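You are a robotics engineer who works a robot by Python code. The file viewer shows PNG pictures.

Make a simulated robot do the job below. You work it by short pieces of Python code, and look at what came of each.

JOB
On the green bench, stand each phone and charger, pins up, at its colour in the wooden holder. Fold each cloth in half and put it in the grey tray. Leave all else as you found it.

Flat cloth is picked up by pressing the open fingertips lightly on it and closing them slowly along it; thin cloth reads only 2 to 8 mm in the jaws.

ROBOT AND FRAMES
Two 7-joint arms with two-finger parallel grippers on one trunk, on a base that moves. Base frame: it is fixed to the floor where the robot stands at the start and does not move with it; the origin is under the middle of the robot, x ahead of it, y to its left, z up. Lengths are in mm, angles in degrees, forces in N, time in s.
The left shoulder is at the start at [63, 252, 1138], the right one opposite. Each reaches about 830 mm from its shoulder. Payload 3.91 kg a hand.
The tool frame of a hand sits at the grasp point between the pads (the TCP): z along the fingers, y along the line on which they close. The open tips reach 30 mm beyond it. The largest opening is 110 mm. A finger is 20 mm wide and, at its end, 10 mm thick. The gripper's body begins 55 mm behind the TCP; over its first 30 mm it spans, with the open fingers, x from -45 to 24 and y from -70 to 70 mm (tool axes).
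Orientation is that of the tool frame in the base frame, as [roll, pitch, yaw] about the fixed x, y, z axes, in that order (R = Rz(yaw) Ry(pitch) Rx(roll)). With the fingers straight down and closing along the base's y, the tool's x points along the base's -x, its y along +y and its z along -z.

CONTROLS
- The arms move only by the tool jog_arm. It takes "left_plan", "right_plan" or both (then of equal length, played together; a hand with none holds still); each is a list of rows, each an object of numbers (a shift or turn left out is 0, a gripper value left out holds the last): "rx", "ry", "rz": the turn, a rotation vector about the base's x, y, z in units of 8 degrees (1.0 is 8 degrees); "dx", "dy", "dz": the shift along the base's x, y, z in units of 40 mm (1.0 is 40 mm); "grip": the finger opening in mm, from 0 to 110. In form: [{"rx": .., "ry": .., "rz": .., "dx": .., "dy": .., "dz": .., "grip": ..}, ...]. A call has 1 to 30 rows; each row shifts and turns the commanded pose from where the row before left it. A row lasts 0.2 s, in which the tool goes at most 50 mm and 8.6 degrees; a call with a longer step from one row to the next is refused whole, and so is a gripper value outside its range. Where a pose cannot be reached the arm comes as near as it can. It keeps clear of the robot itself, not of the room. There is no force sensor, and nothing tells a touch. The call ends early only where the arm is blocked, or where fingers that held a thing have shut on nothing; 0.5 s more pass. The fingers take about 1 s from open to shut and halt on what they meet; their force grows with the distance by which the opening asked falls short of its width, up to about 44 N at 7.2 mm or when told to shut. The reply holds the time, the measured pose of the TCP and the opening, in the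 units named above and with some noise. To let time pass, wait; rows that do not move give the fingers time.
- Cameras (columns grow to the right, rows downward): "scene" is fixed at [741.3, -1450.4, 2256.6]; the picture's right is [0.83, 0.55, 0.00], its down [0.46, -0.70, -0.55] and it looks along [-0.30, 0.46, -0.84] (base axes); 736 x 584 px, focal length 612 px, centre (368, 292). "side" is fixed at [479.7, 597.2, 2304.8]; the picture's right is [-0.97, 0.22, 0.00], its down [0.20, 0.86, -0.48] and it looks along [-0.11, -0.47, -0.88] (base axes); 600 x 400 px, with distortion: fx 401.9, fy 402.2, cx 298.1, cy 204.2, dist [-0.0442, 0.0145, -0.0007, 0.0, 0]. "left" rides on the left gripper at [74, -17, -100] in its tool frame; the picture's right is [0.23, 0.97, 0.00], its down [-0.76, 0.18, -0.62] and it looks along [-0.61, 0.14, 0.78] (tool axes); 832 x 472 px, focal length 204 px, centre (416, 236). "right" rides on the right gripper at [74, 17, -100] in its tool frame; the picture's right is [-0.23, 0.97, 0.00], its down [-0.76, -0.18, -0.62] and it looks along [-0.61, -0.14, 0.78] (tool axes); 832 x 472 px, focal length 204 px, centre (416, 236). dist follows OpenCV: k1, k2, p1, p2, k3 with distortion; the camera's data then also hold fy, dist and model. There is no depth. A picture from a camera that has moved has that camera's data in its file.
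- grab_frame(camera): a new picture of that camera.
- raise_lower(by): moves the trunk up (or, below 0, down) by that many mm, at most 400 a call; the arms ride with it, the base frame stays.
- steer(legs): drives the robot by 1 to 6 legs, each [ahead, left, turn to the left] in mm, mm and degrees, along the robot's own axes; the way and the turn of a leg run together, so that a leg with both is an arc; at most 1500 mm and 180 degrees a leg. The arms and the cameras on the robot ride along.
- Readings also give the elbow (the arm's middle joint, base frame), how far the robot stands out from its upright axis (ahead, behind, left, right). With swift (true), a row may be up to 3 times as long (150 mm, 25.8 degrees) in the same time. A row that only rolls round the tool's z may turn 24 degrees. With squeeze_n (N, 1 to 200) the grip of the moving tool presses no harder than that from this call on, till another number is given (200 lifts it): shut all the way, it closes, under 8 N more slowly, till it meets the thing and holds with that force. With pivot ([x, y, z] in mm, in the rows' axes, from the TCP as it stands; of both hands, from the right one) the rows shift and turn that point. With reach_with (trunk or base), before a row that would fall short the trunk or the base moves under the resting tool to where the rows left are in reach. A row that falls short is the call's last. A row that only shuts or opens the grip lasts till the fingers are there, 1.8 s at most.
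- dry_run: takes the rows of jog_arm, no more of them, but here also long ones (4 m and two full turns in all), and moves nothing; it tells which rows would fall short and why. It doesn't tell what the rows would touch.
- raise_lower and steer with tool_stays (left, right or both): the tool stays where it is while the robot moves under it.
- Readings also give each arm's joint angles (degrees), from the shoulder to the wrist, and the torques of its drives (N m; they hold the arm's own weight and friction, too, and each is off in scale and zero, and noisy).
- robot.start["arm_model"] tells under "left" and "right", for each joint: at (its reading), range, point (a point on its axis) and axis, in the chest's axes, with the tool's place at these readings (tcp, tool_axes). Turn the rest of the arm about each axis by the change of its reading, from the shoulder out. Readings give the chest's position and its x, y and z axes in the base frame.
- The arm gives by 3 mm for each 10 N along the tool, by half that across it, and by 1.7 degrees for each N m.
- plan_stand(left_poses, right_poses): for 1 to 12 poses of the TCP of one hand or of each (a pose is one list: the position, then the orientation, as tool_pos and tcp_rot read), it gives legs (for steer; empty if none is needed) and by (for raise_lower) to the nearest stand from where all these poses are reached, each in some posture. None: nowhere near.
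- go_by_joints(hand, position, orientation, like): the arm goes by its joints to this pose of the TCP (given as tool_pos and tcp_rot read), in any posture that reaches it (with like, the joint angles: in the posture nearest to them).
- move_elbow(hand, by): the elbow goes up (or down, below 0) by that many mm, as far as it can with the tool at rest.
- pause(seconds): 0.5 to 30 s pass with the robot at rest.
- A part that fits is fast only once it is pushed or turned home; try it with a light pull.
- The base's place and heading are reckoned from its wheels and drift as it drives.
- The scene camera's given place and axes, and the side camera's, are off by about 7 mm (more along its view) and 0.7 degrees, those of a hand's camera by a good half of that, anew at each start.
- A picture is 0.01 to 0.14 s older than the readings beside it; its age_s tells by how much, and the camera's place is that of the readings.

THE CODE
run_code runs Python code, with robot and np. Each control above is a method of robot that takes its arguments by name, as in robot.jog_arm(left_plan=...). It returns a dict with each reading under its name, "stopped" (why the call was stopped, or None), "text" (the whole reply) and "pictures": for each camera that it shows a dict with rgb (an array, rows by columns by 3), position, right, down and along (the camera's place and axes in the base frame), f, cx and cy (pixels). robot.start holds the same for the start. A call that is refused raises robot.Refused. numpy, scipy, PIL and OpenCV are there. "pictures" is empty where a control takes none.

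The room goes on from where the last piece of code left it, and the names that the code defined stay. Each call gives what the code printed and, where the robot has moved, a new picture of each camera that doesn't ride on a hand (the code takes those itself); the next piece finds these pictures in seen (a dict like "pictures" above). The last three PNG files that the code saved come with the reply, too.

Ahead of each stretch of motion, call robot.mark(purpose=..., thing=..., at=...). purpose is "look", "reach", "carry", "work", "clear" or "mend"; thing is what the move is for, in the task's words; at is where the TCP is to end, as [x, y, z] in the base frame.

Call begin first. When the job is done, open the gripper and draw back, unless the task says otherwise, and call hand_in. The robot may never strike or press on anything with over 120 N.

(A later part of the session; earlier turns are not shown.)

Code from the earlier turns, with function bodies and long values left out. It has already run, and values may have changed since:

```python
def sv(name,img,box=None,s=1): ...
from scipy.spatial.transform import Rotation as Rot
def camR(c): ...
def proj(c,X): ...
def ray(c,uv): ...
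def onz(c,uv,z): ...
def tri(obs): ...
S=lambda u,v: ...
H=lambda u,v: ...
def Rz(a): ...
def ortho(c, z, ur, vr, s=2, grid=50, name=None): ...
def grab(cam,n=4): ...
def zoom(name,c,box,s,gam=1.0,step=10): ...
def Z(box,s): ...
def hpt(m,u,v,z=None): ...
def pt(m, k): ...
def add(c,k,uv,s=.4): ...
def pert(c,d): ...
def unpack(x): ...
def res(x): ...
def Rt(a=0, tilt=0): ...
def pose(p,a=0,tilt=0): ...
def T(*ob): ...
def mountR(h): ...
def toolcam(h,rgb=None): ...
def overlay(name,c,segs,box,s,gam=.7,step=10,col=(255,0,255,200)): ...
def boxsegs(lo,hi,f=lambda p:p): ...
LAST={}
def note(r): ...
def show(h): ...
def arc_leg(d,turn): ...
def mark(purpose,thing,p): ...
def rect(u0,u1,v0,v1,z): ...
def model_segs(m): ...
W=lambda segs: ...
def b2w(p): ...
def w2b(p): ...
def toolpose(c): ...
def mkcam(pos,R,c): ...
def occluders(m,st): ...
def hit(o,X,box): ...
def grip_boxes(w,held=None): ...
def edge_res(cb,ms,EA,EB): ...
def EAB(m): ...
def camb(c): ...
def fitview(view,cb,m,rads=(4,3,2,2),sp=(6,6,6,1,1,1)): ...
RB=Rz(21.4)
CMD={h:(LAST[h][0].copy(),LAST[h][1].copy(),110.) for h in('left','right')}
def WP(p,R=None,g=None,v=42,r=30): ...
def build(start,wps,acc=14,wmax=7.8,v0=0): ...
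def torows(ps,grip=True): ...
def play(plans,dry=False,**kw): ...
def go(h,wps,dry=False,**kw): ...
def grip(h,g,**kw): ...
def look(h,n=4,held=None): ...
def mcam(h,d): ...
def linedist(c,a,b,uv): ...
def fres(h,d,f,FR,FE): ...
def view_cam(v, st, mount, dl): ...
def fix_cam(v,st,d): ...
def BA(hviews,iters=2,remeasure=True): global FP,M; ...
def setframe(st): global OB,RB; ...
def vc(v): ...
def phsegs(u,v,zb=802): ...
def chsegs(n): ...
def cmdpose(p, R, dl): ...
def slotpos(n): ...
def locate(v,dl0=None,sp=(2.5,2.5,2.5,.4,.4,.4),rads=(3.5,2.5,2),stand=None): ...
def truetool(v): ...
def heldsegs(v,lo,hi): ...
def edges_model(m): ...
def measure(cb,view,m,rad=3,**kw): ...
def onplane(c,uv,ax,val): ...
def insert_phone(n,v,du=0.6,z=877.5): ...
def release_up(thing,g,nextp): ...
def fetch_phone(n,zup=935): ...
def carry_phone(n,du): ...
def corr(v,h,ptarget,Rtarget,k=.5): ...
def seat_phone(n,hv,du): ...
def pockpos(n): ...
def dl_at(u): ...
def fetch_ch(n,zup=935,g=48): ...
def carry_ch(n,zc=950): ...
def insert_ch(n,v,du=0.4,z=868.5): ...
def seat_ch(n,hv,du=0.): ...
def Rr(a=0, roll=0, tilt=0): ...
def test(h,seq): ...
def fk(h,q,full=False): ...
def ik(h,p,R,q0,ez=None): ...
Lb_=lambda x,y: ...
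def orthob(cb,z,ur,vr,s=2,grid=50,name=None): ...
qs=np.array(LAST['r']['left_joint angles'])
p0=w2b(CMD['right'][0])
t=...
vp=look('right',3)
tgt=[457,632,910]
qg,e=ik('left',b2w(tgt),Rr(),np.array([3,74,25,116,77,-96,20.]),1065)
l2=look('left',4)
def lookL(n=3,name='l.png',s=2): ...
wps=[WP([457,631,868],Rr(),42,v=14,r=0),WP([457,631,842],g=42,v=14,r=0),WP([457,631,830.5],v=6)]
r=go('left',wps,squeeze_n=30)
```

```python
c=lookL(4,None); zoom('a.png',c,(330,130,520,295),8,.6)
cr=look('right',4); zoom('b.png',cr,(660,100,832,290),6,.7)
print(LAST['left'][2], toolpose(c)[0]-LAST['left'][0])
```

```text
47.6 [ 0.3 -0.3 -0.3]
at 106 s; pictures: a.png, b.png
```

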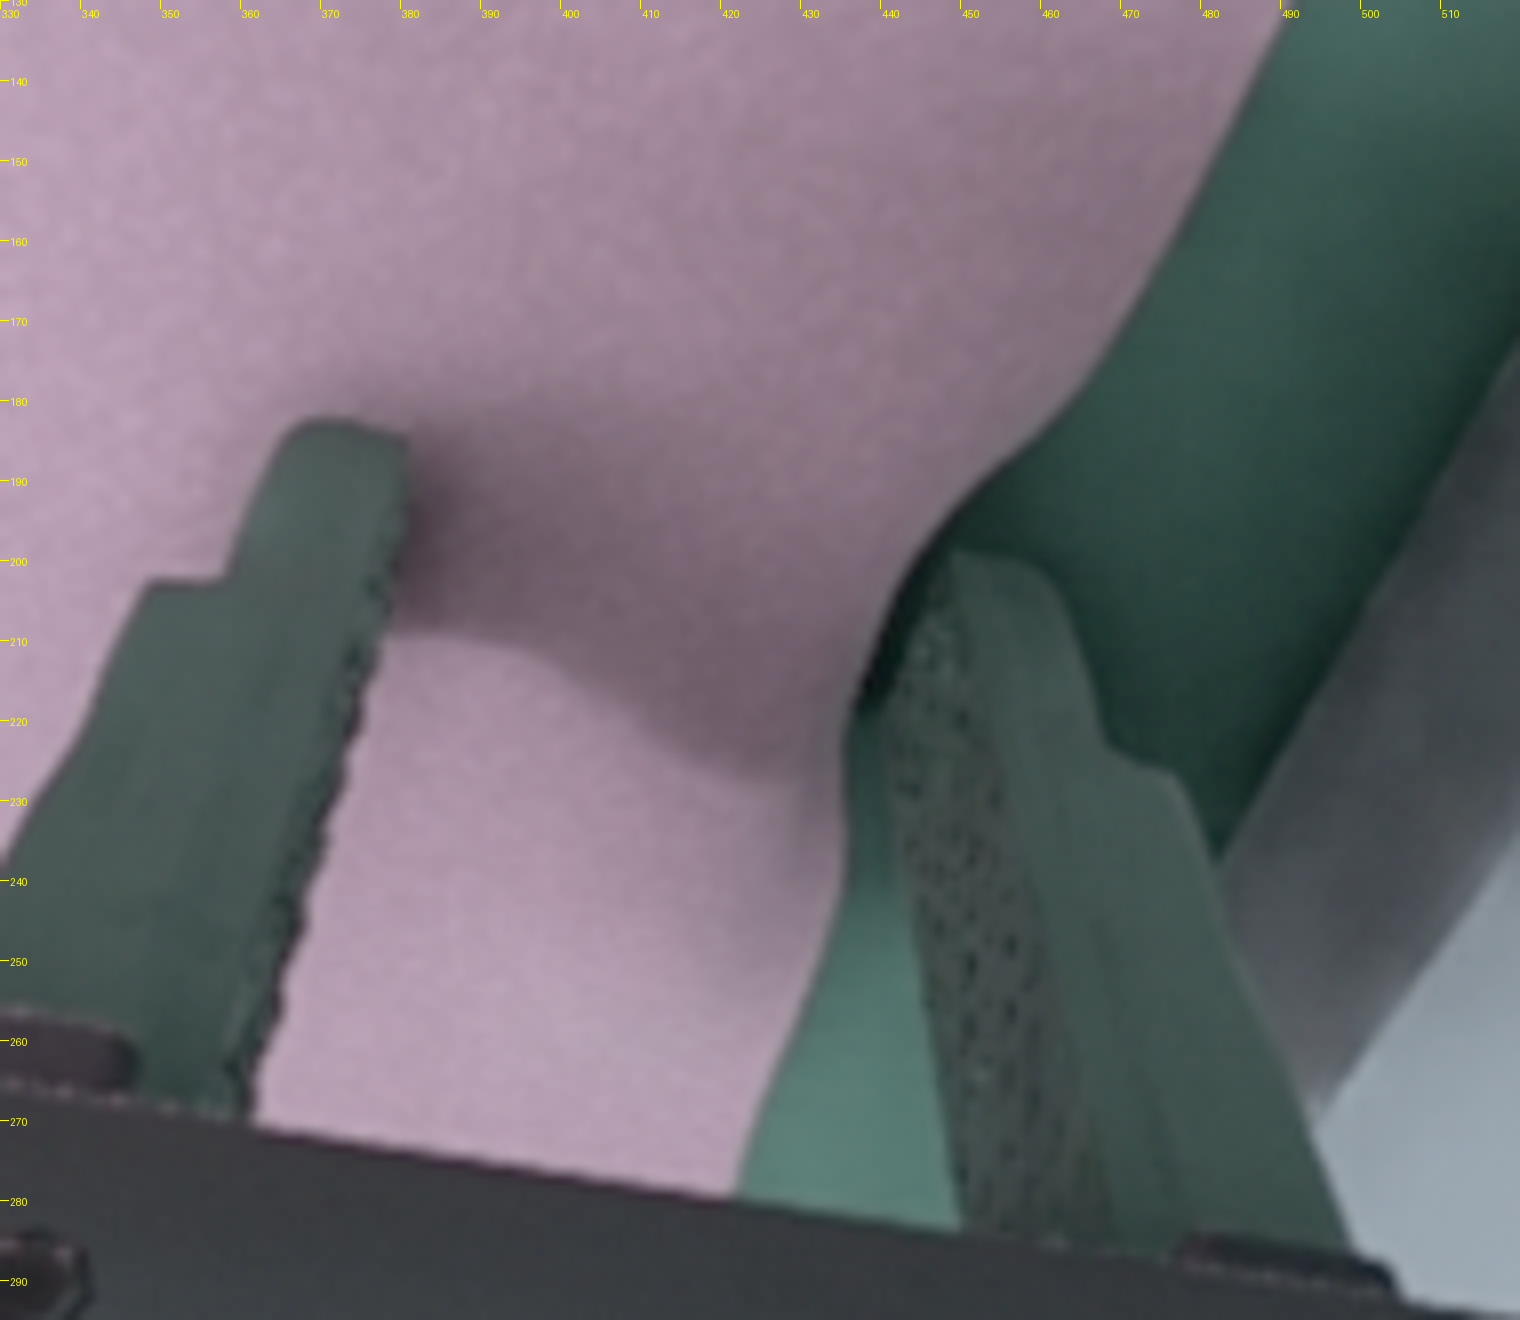

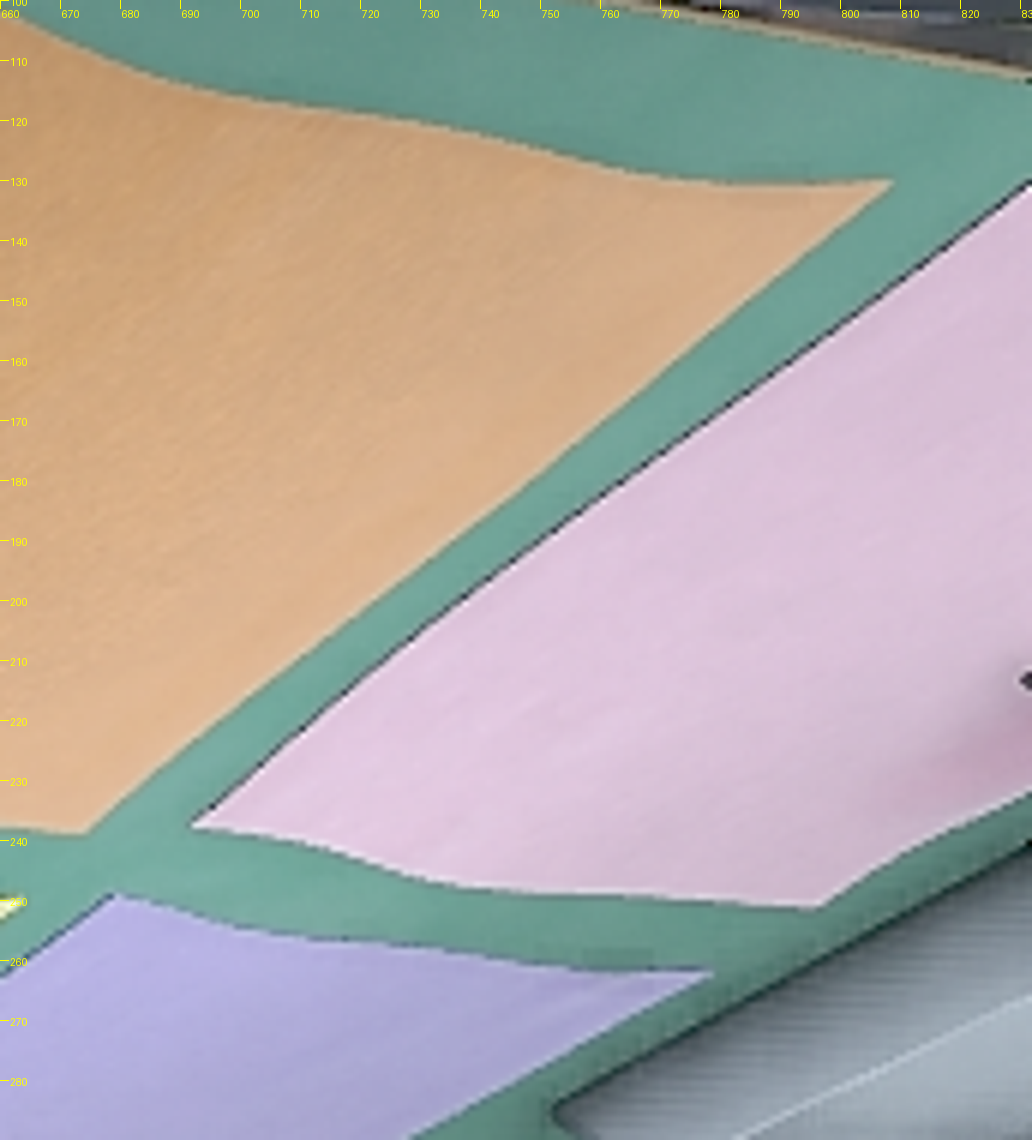

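```python
def pinch(h,g0,dv,dz=0,step=6,sq=35):
    p,R,_=CMD[h]; n=int(np.ceil(g0/step)); ps=[(p,R,g0)]
    for i in range(1,n+1): ps.append((p+RB@np.array([0,dv*i/n,dz*min(1,i/2)]),R,g0*(1-i/n)))
    ps+=[ps[-1]]*2
    return play({h:ps},squeeze_n=sq)
mark('work','pink cloth',[457,613,831.5])
r=pinch('left',42,-18,1.0)
c=lookL(3,None); zoom('a.png',c,(230,30,600,300),4.4,.65,20)
```

```text
rows 9 t 108.1 err [0.4 1.9 2.1] left bench [457.4 614.9 833.6] rot [0.2, -0.2, 0.04] w 2.3 q [4.1, 78.4, 9.6, 116.3, 74.1, -82.9, 24.8] elb [ 168.9  714.7 1069. ] stopped None
at 108 s; pictures: scene, side, a.png
```

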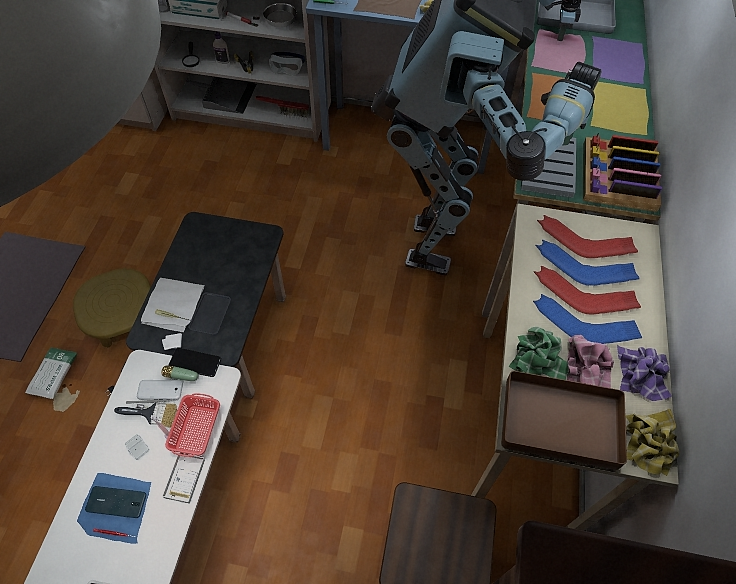

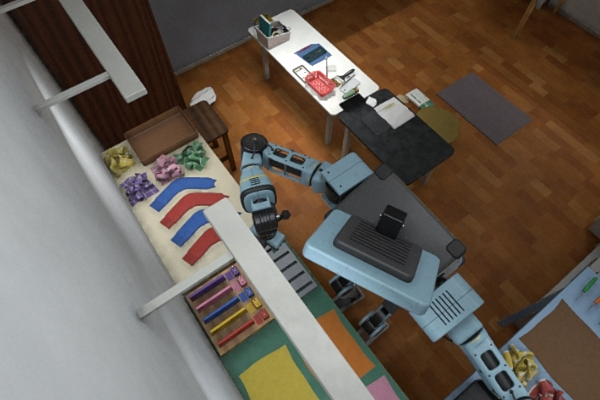

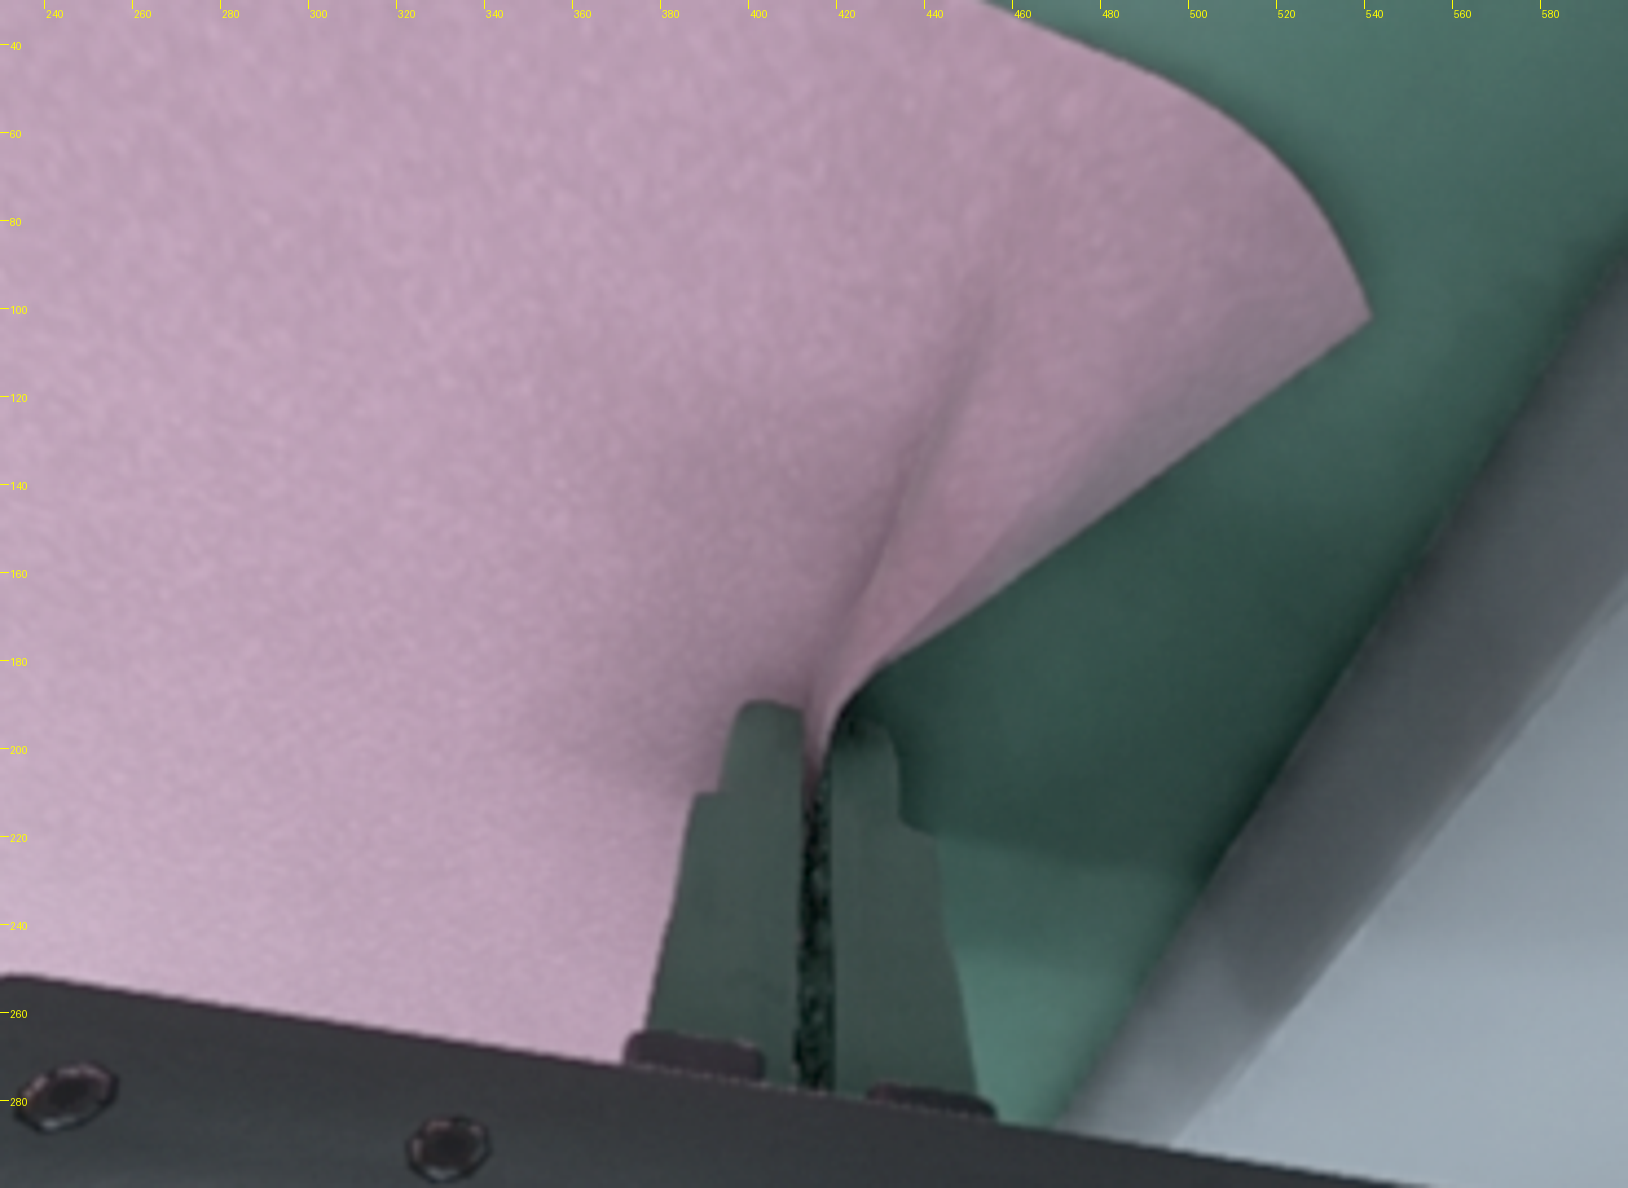

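```python
ZT=804.  # told tip height at first touch
def tipWP(u,v,h,roll=0,tilt=0,a=0,g=None,sp=30,r=30):
    R=Rr(a,roll,tilt); return WP(np.array([u,v,ZT+h])-30*(RB.T@R)[:,2],R,g,sp,r)
wps=[tipWP(457,603,45,0,sp=18),tipWP(457,565,85,-8,sp=22),tipWP(457,512,100,-16,sp=22)]
print(go('left',wps,dry=True)); mark('work','pink cloth',w2b(wps[-1]['p']))
r=go('left',wps)
def both(box=(560,90,832,320)):
    c=lookL(3,'l.png'); cr=look('right',3); zoom('b.png',cr,box,4.5,.7,20); return c,cr
c,cr=both()
```

```text
every row is in reach
rows 9 t 110.3 err [-0.8 -0.3  0.6] left bench [456.2 503.5 933.4] rot [15.8, 0.2, -0.16] w 2.3 q [-10.1, 120.6, 22.4, 134.6, 87.5, -74.4, 62.2] elb [ 293.7  666.5 1265. ] stopped None
at 111 s; pictures: scene, side, l.png, b.png
```

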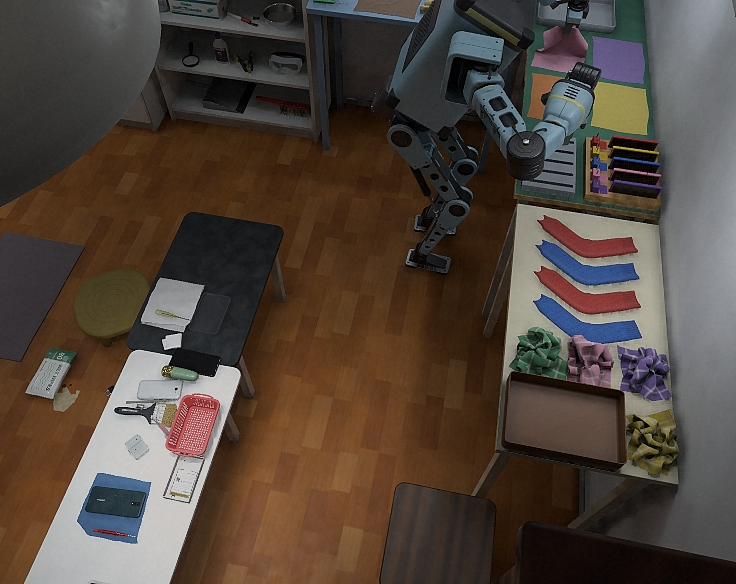

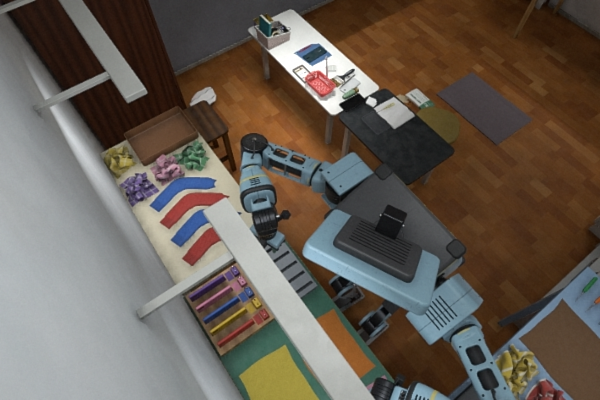

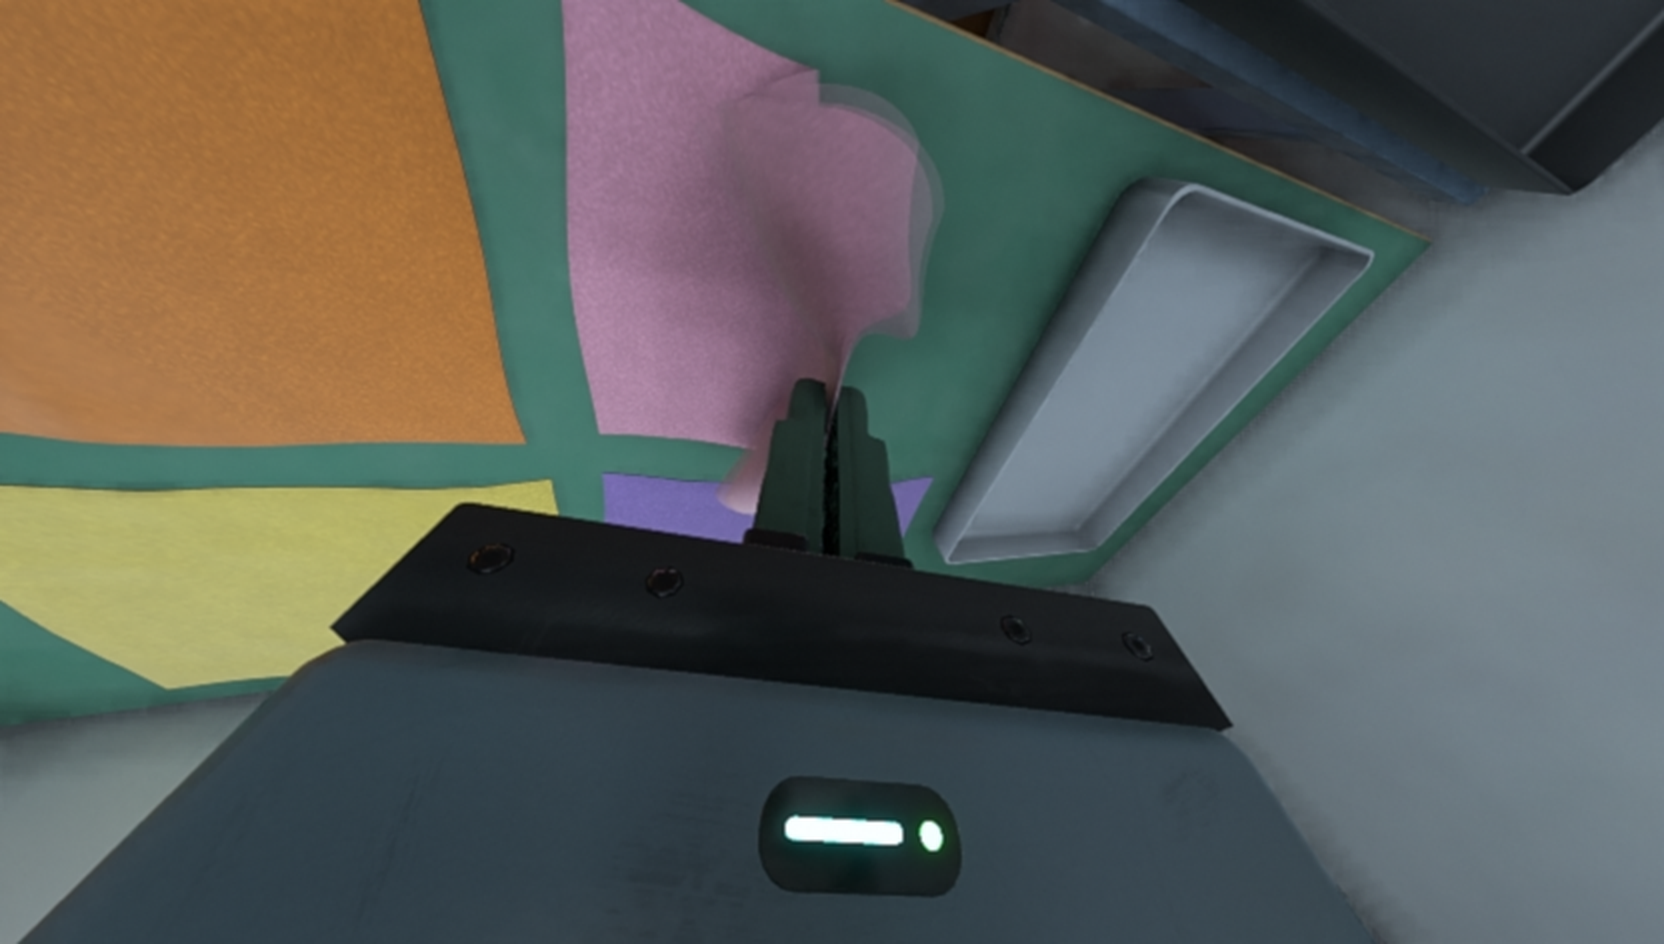

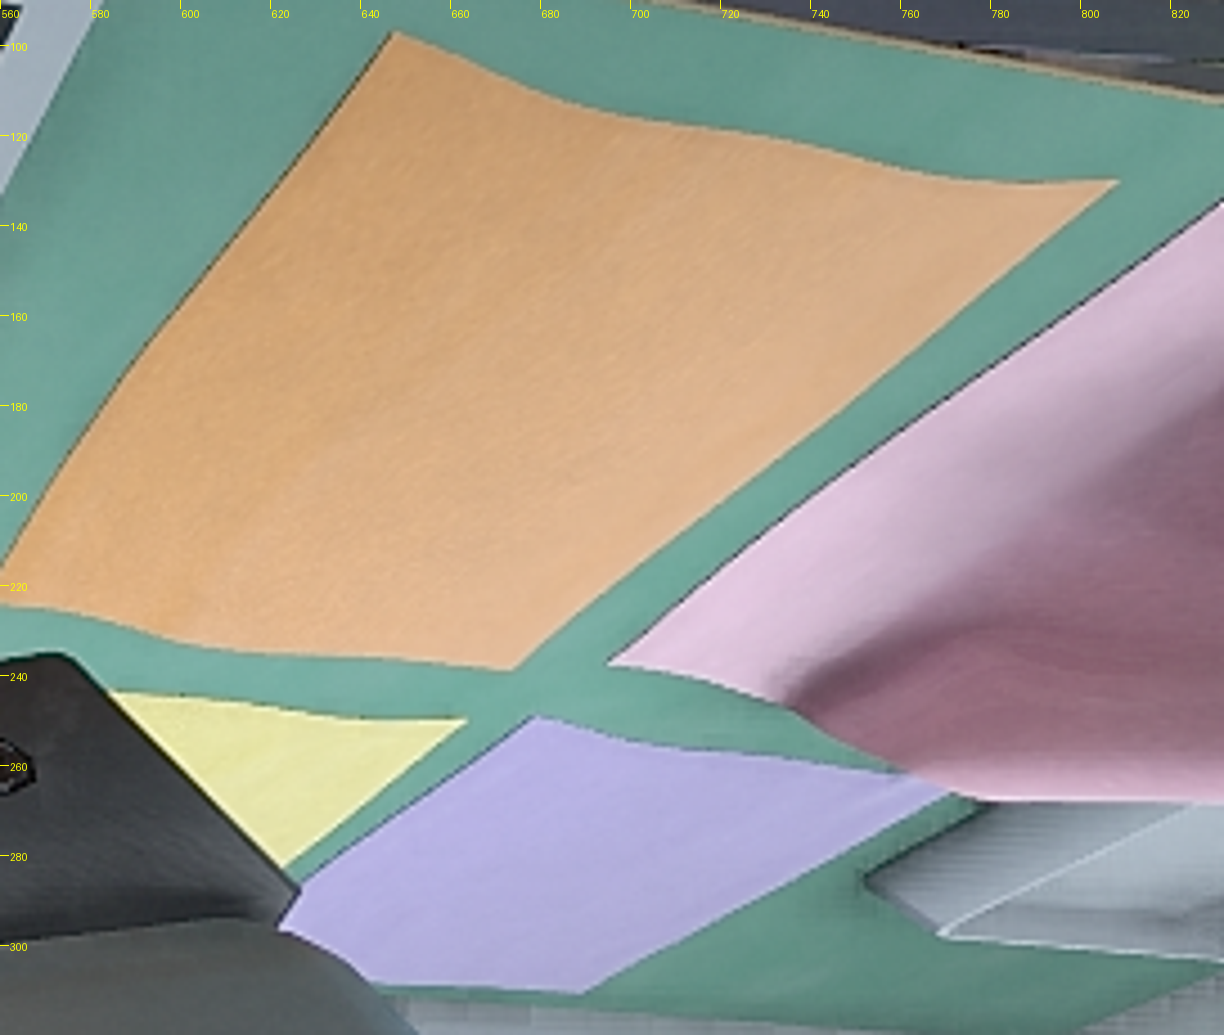

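```python
c=lookL(2,None); zoom('a.png',c,(250,0,520,280),5,.65,20)
cs=grab('scene',4); zoom('b.png',cs,(520,0,660,100),10,.65,20)
orthob(vc(c),803,(320,720),(350,750),2.5,name='c.png')
```

```text
at 113 s; pictures: a.png, b.png, c.png
```

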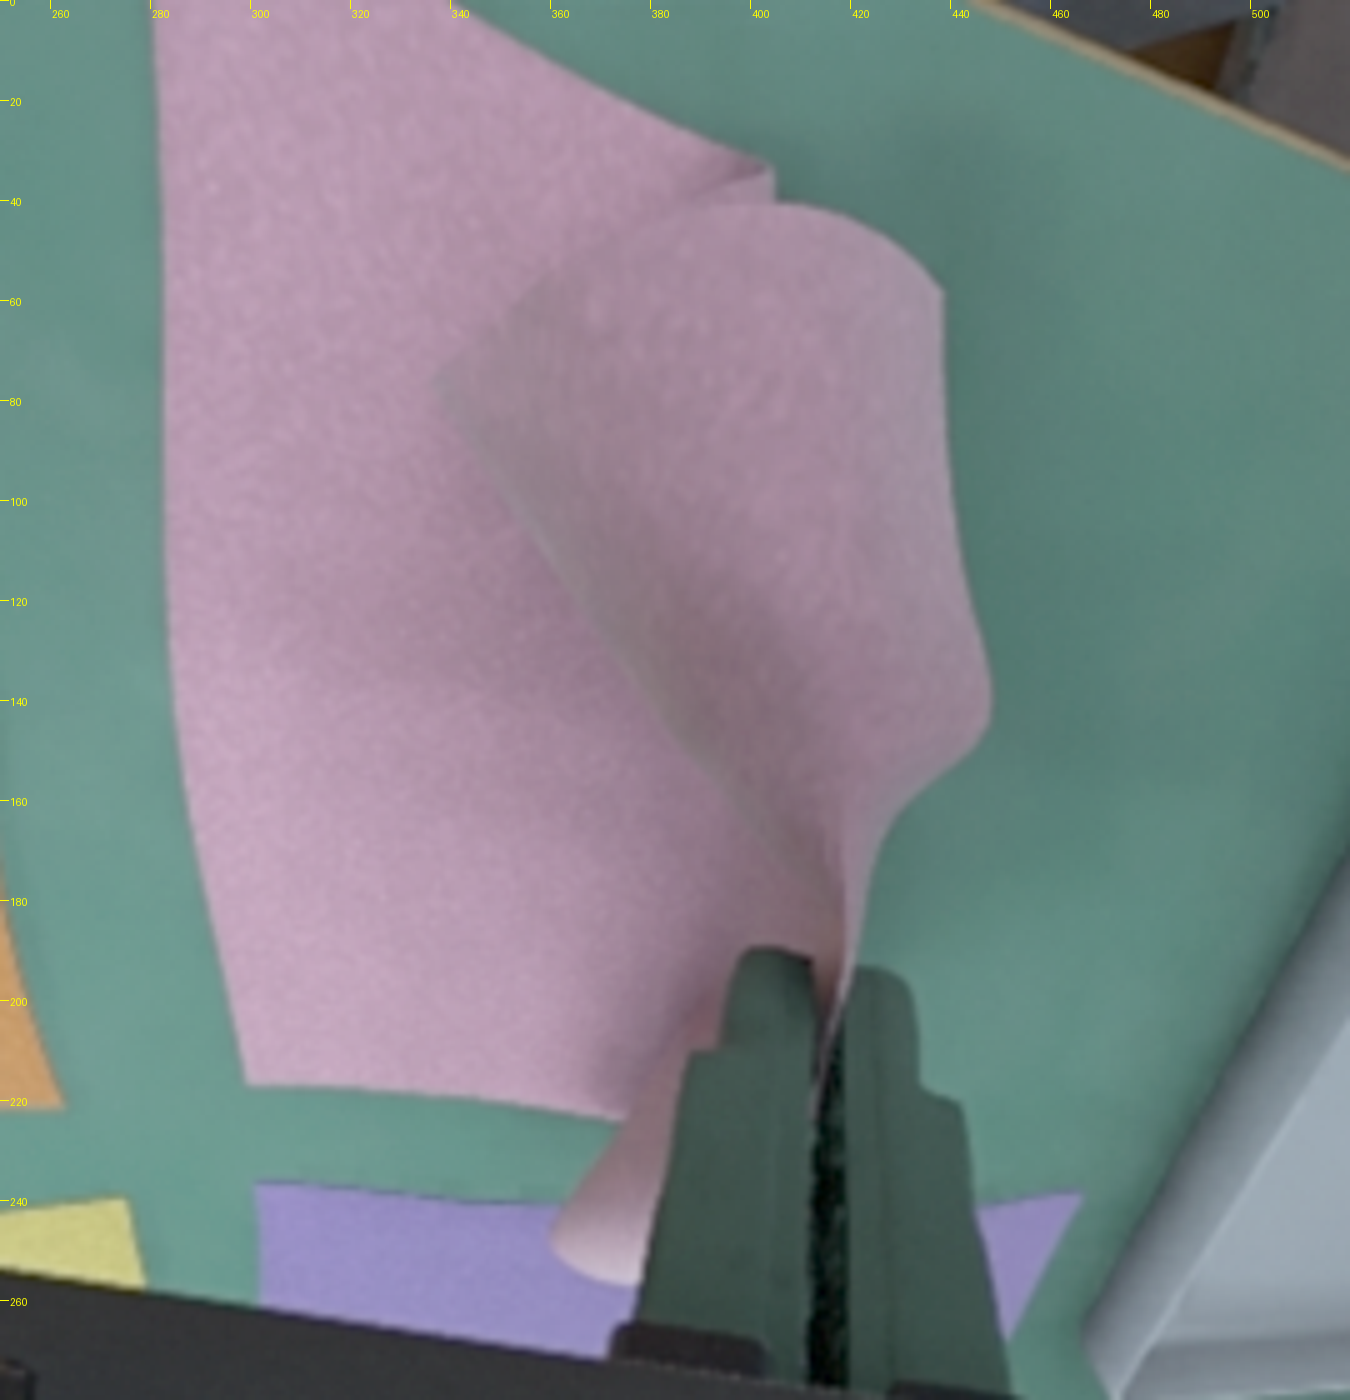

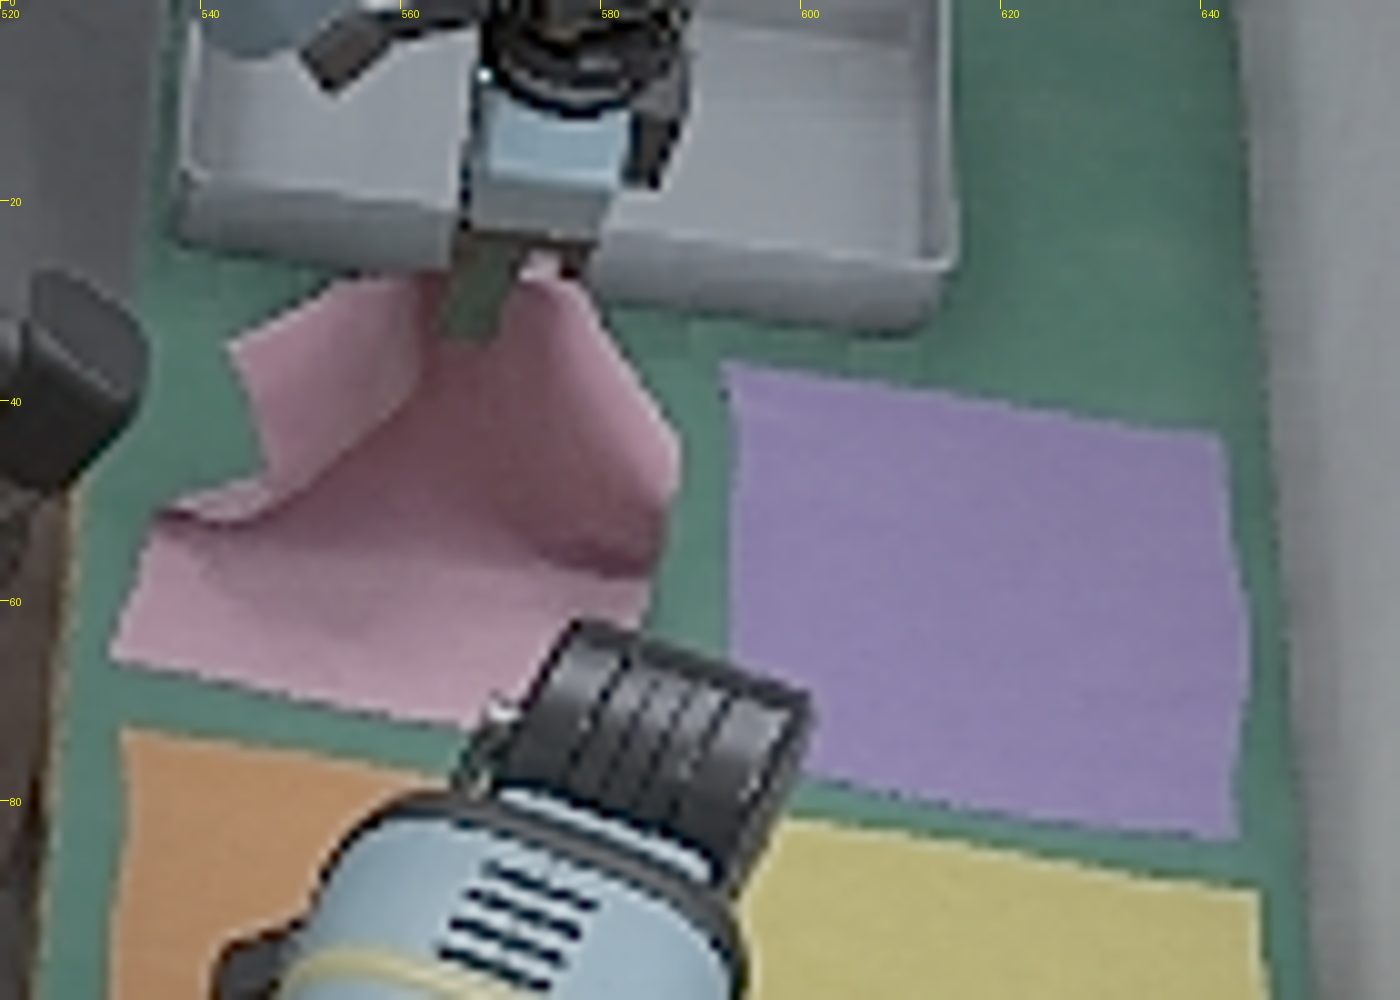

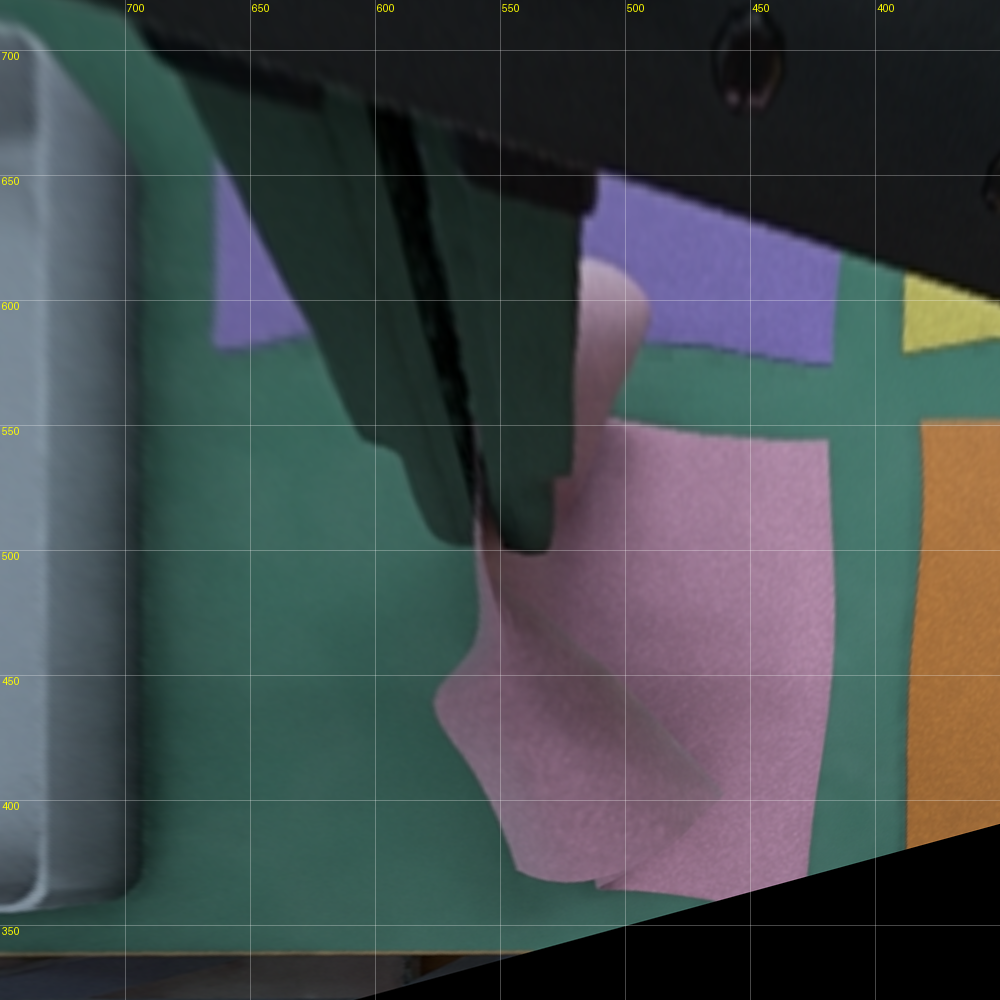

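```python
wps=[tipWP(457,468,72,-26,sp=30),tipWP(457,440,16,-35,sp=26)]
print(go('left',wps,dry=True))
t=go('left',wps,dry=True)
if t.startswith('every'):
    mark('work','pink cloth',w2b(wps[-1]['p'])); r=go('left',wps)
    c=lookL(1,'l.png'); cr=look('right',2); zoom('b.png',cr,(640,90,832,320),5,.7,20)
```

```text
every row is in reach
rows 7 t 114.8 err [-0.5  0.3  0.4] left bench [456.5 423.  845. ] rot [34.7, 0.0, 0.14] w 2.3 q [-51.0, 144.5, 45.2, 127.5, 76.5, -89.0, 92.9] elb [ 442.2  560.6 1186.8] stopped None
at 115 s; pictures: scene, side, l.png, b.png
```

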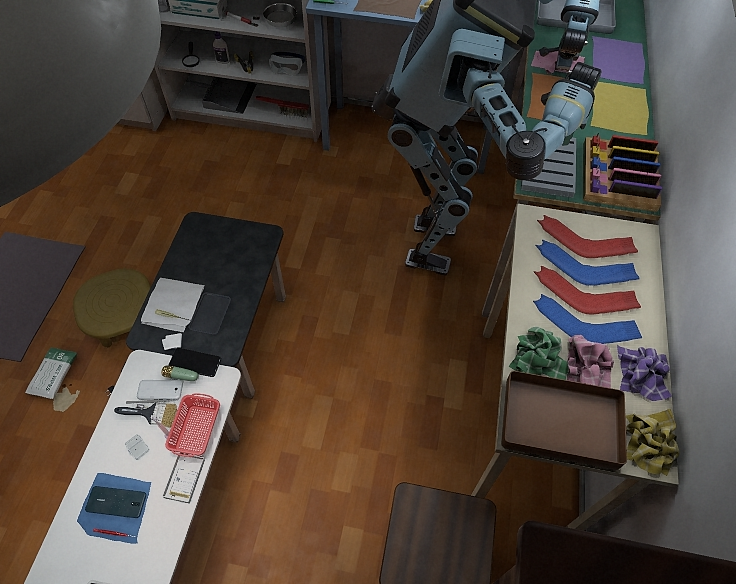

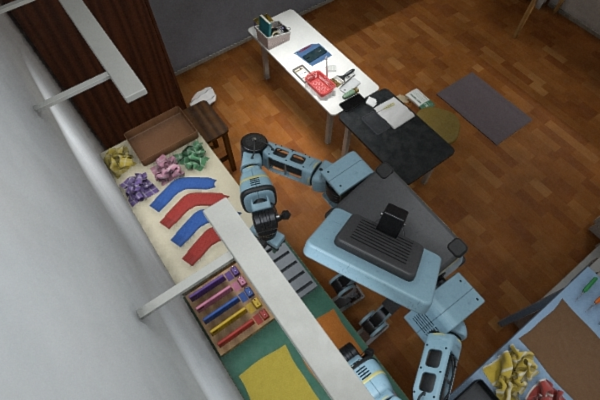

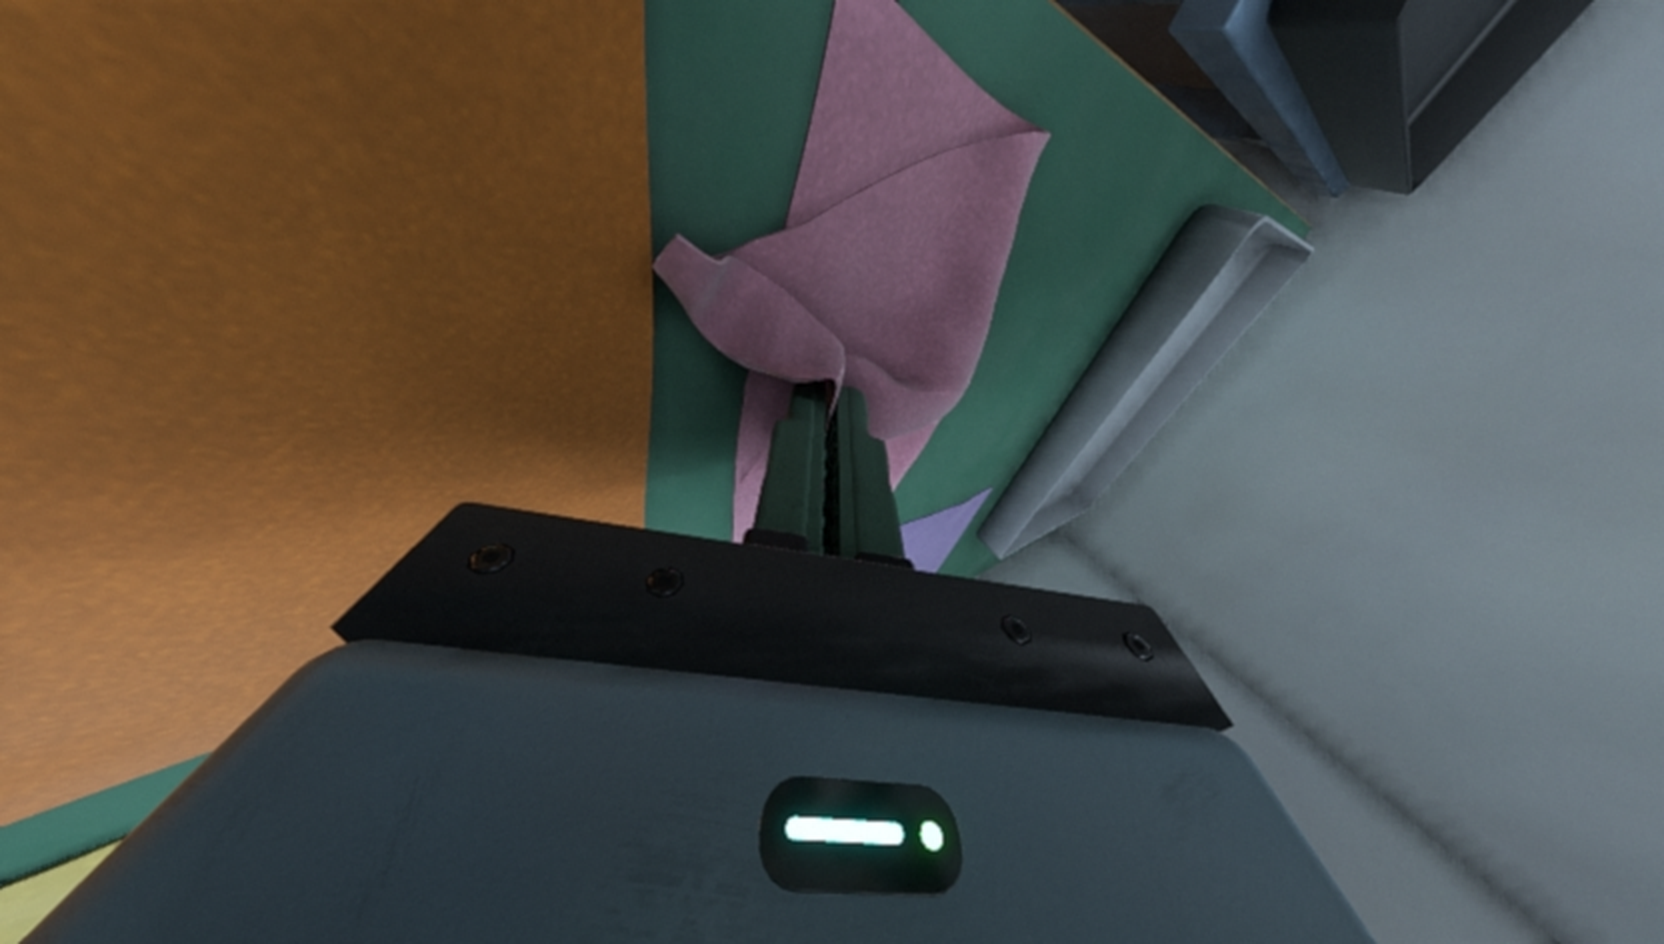

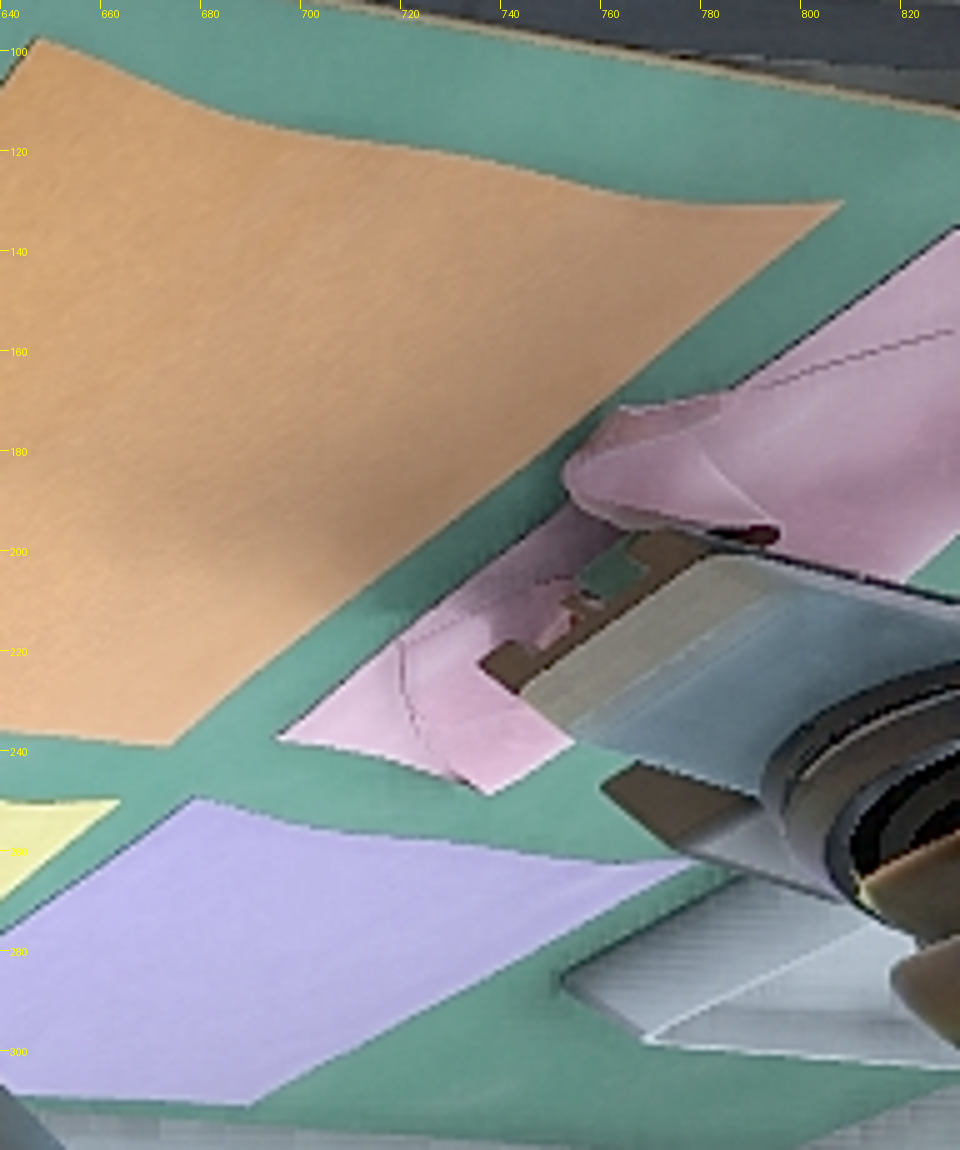

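```python
c=lookL(2,None); zoom('a.png',c,(300,0,560,290),5,.6,20)
cs=grab('scene',4); zoom('b.png',cs,(520,20,620,100),12,.65,20)
orthob(vc(c),805,(330,600),(350,620),4,name='c.png')
```

```text
at 115 s; pictures: a.png, b.png, c.png
```

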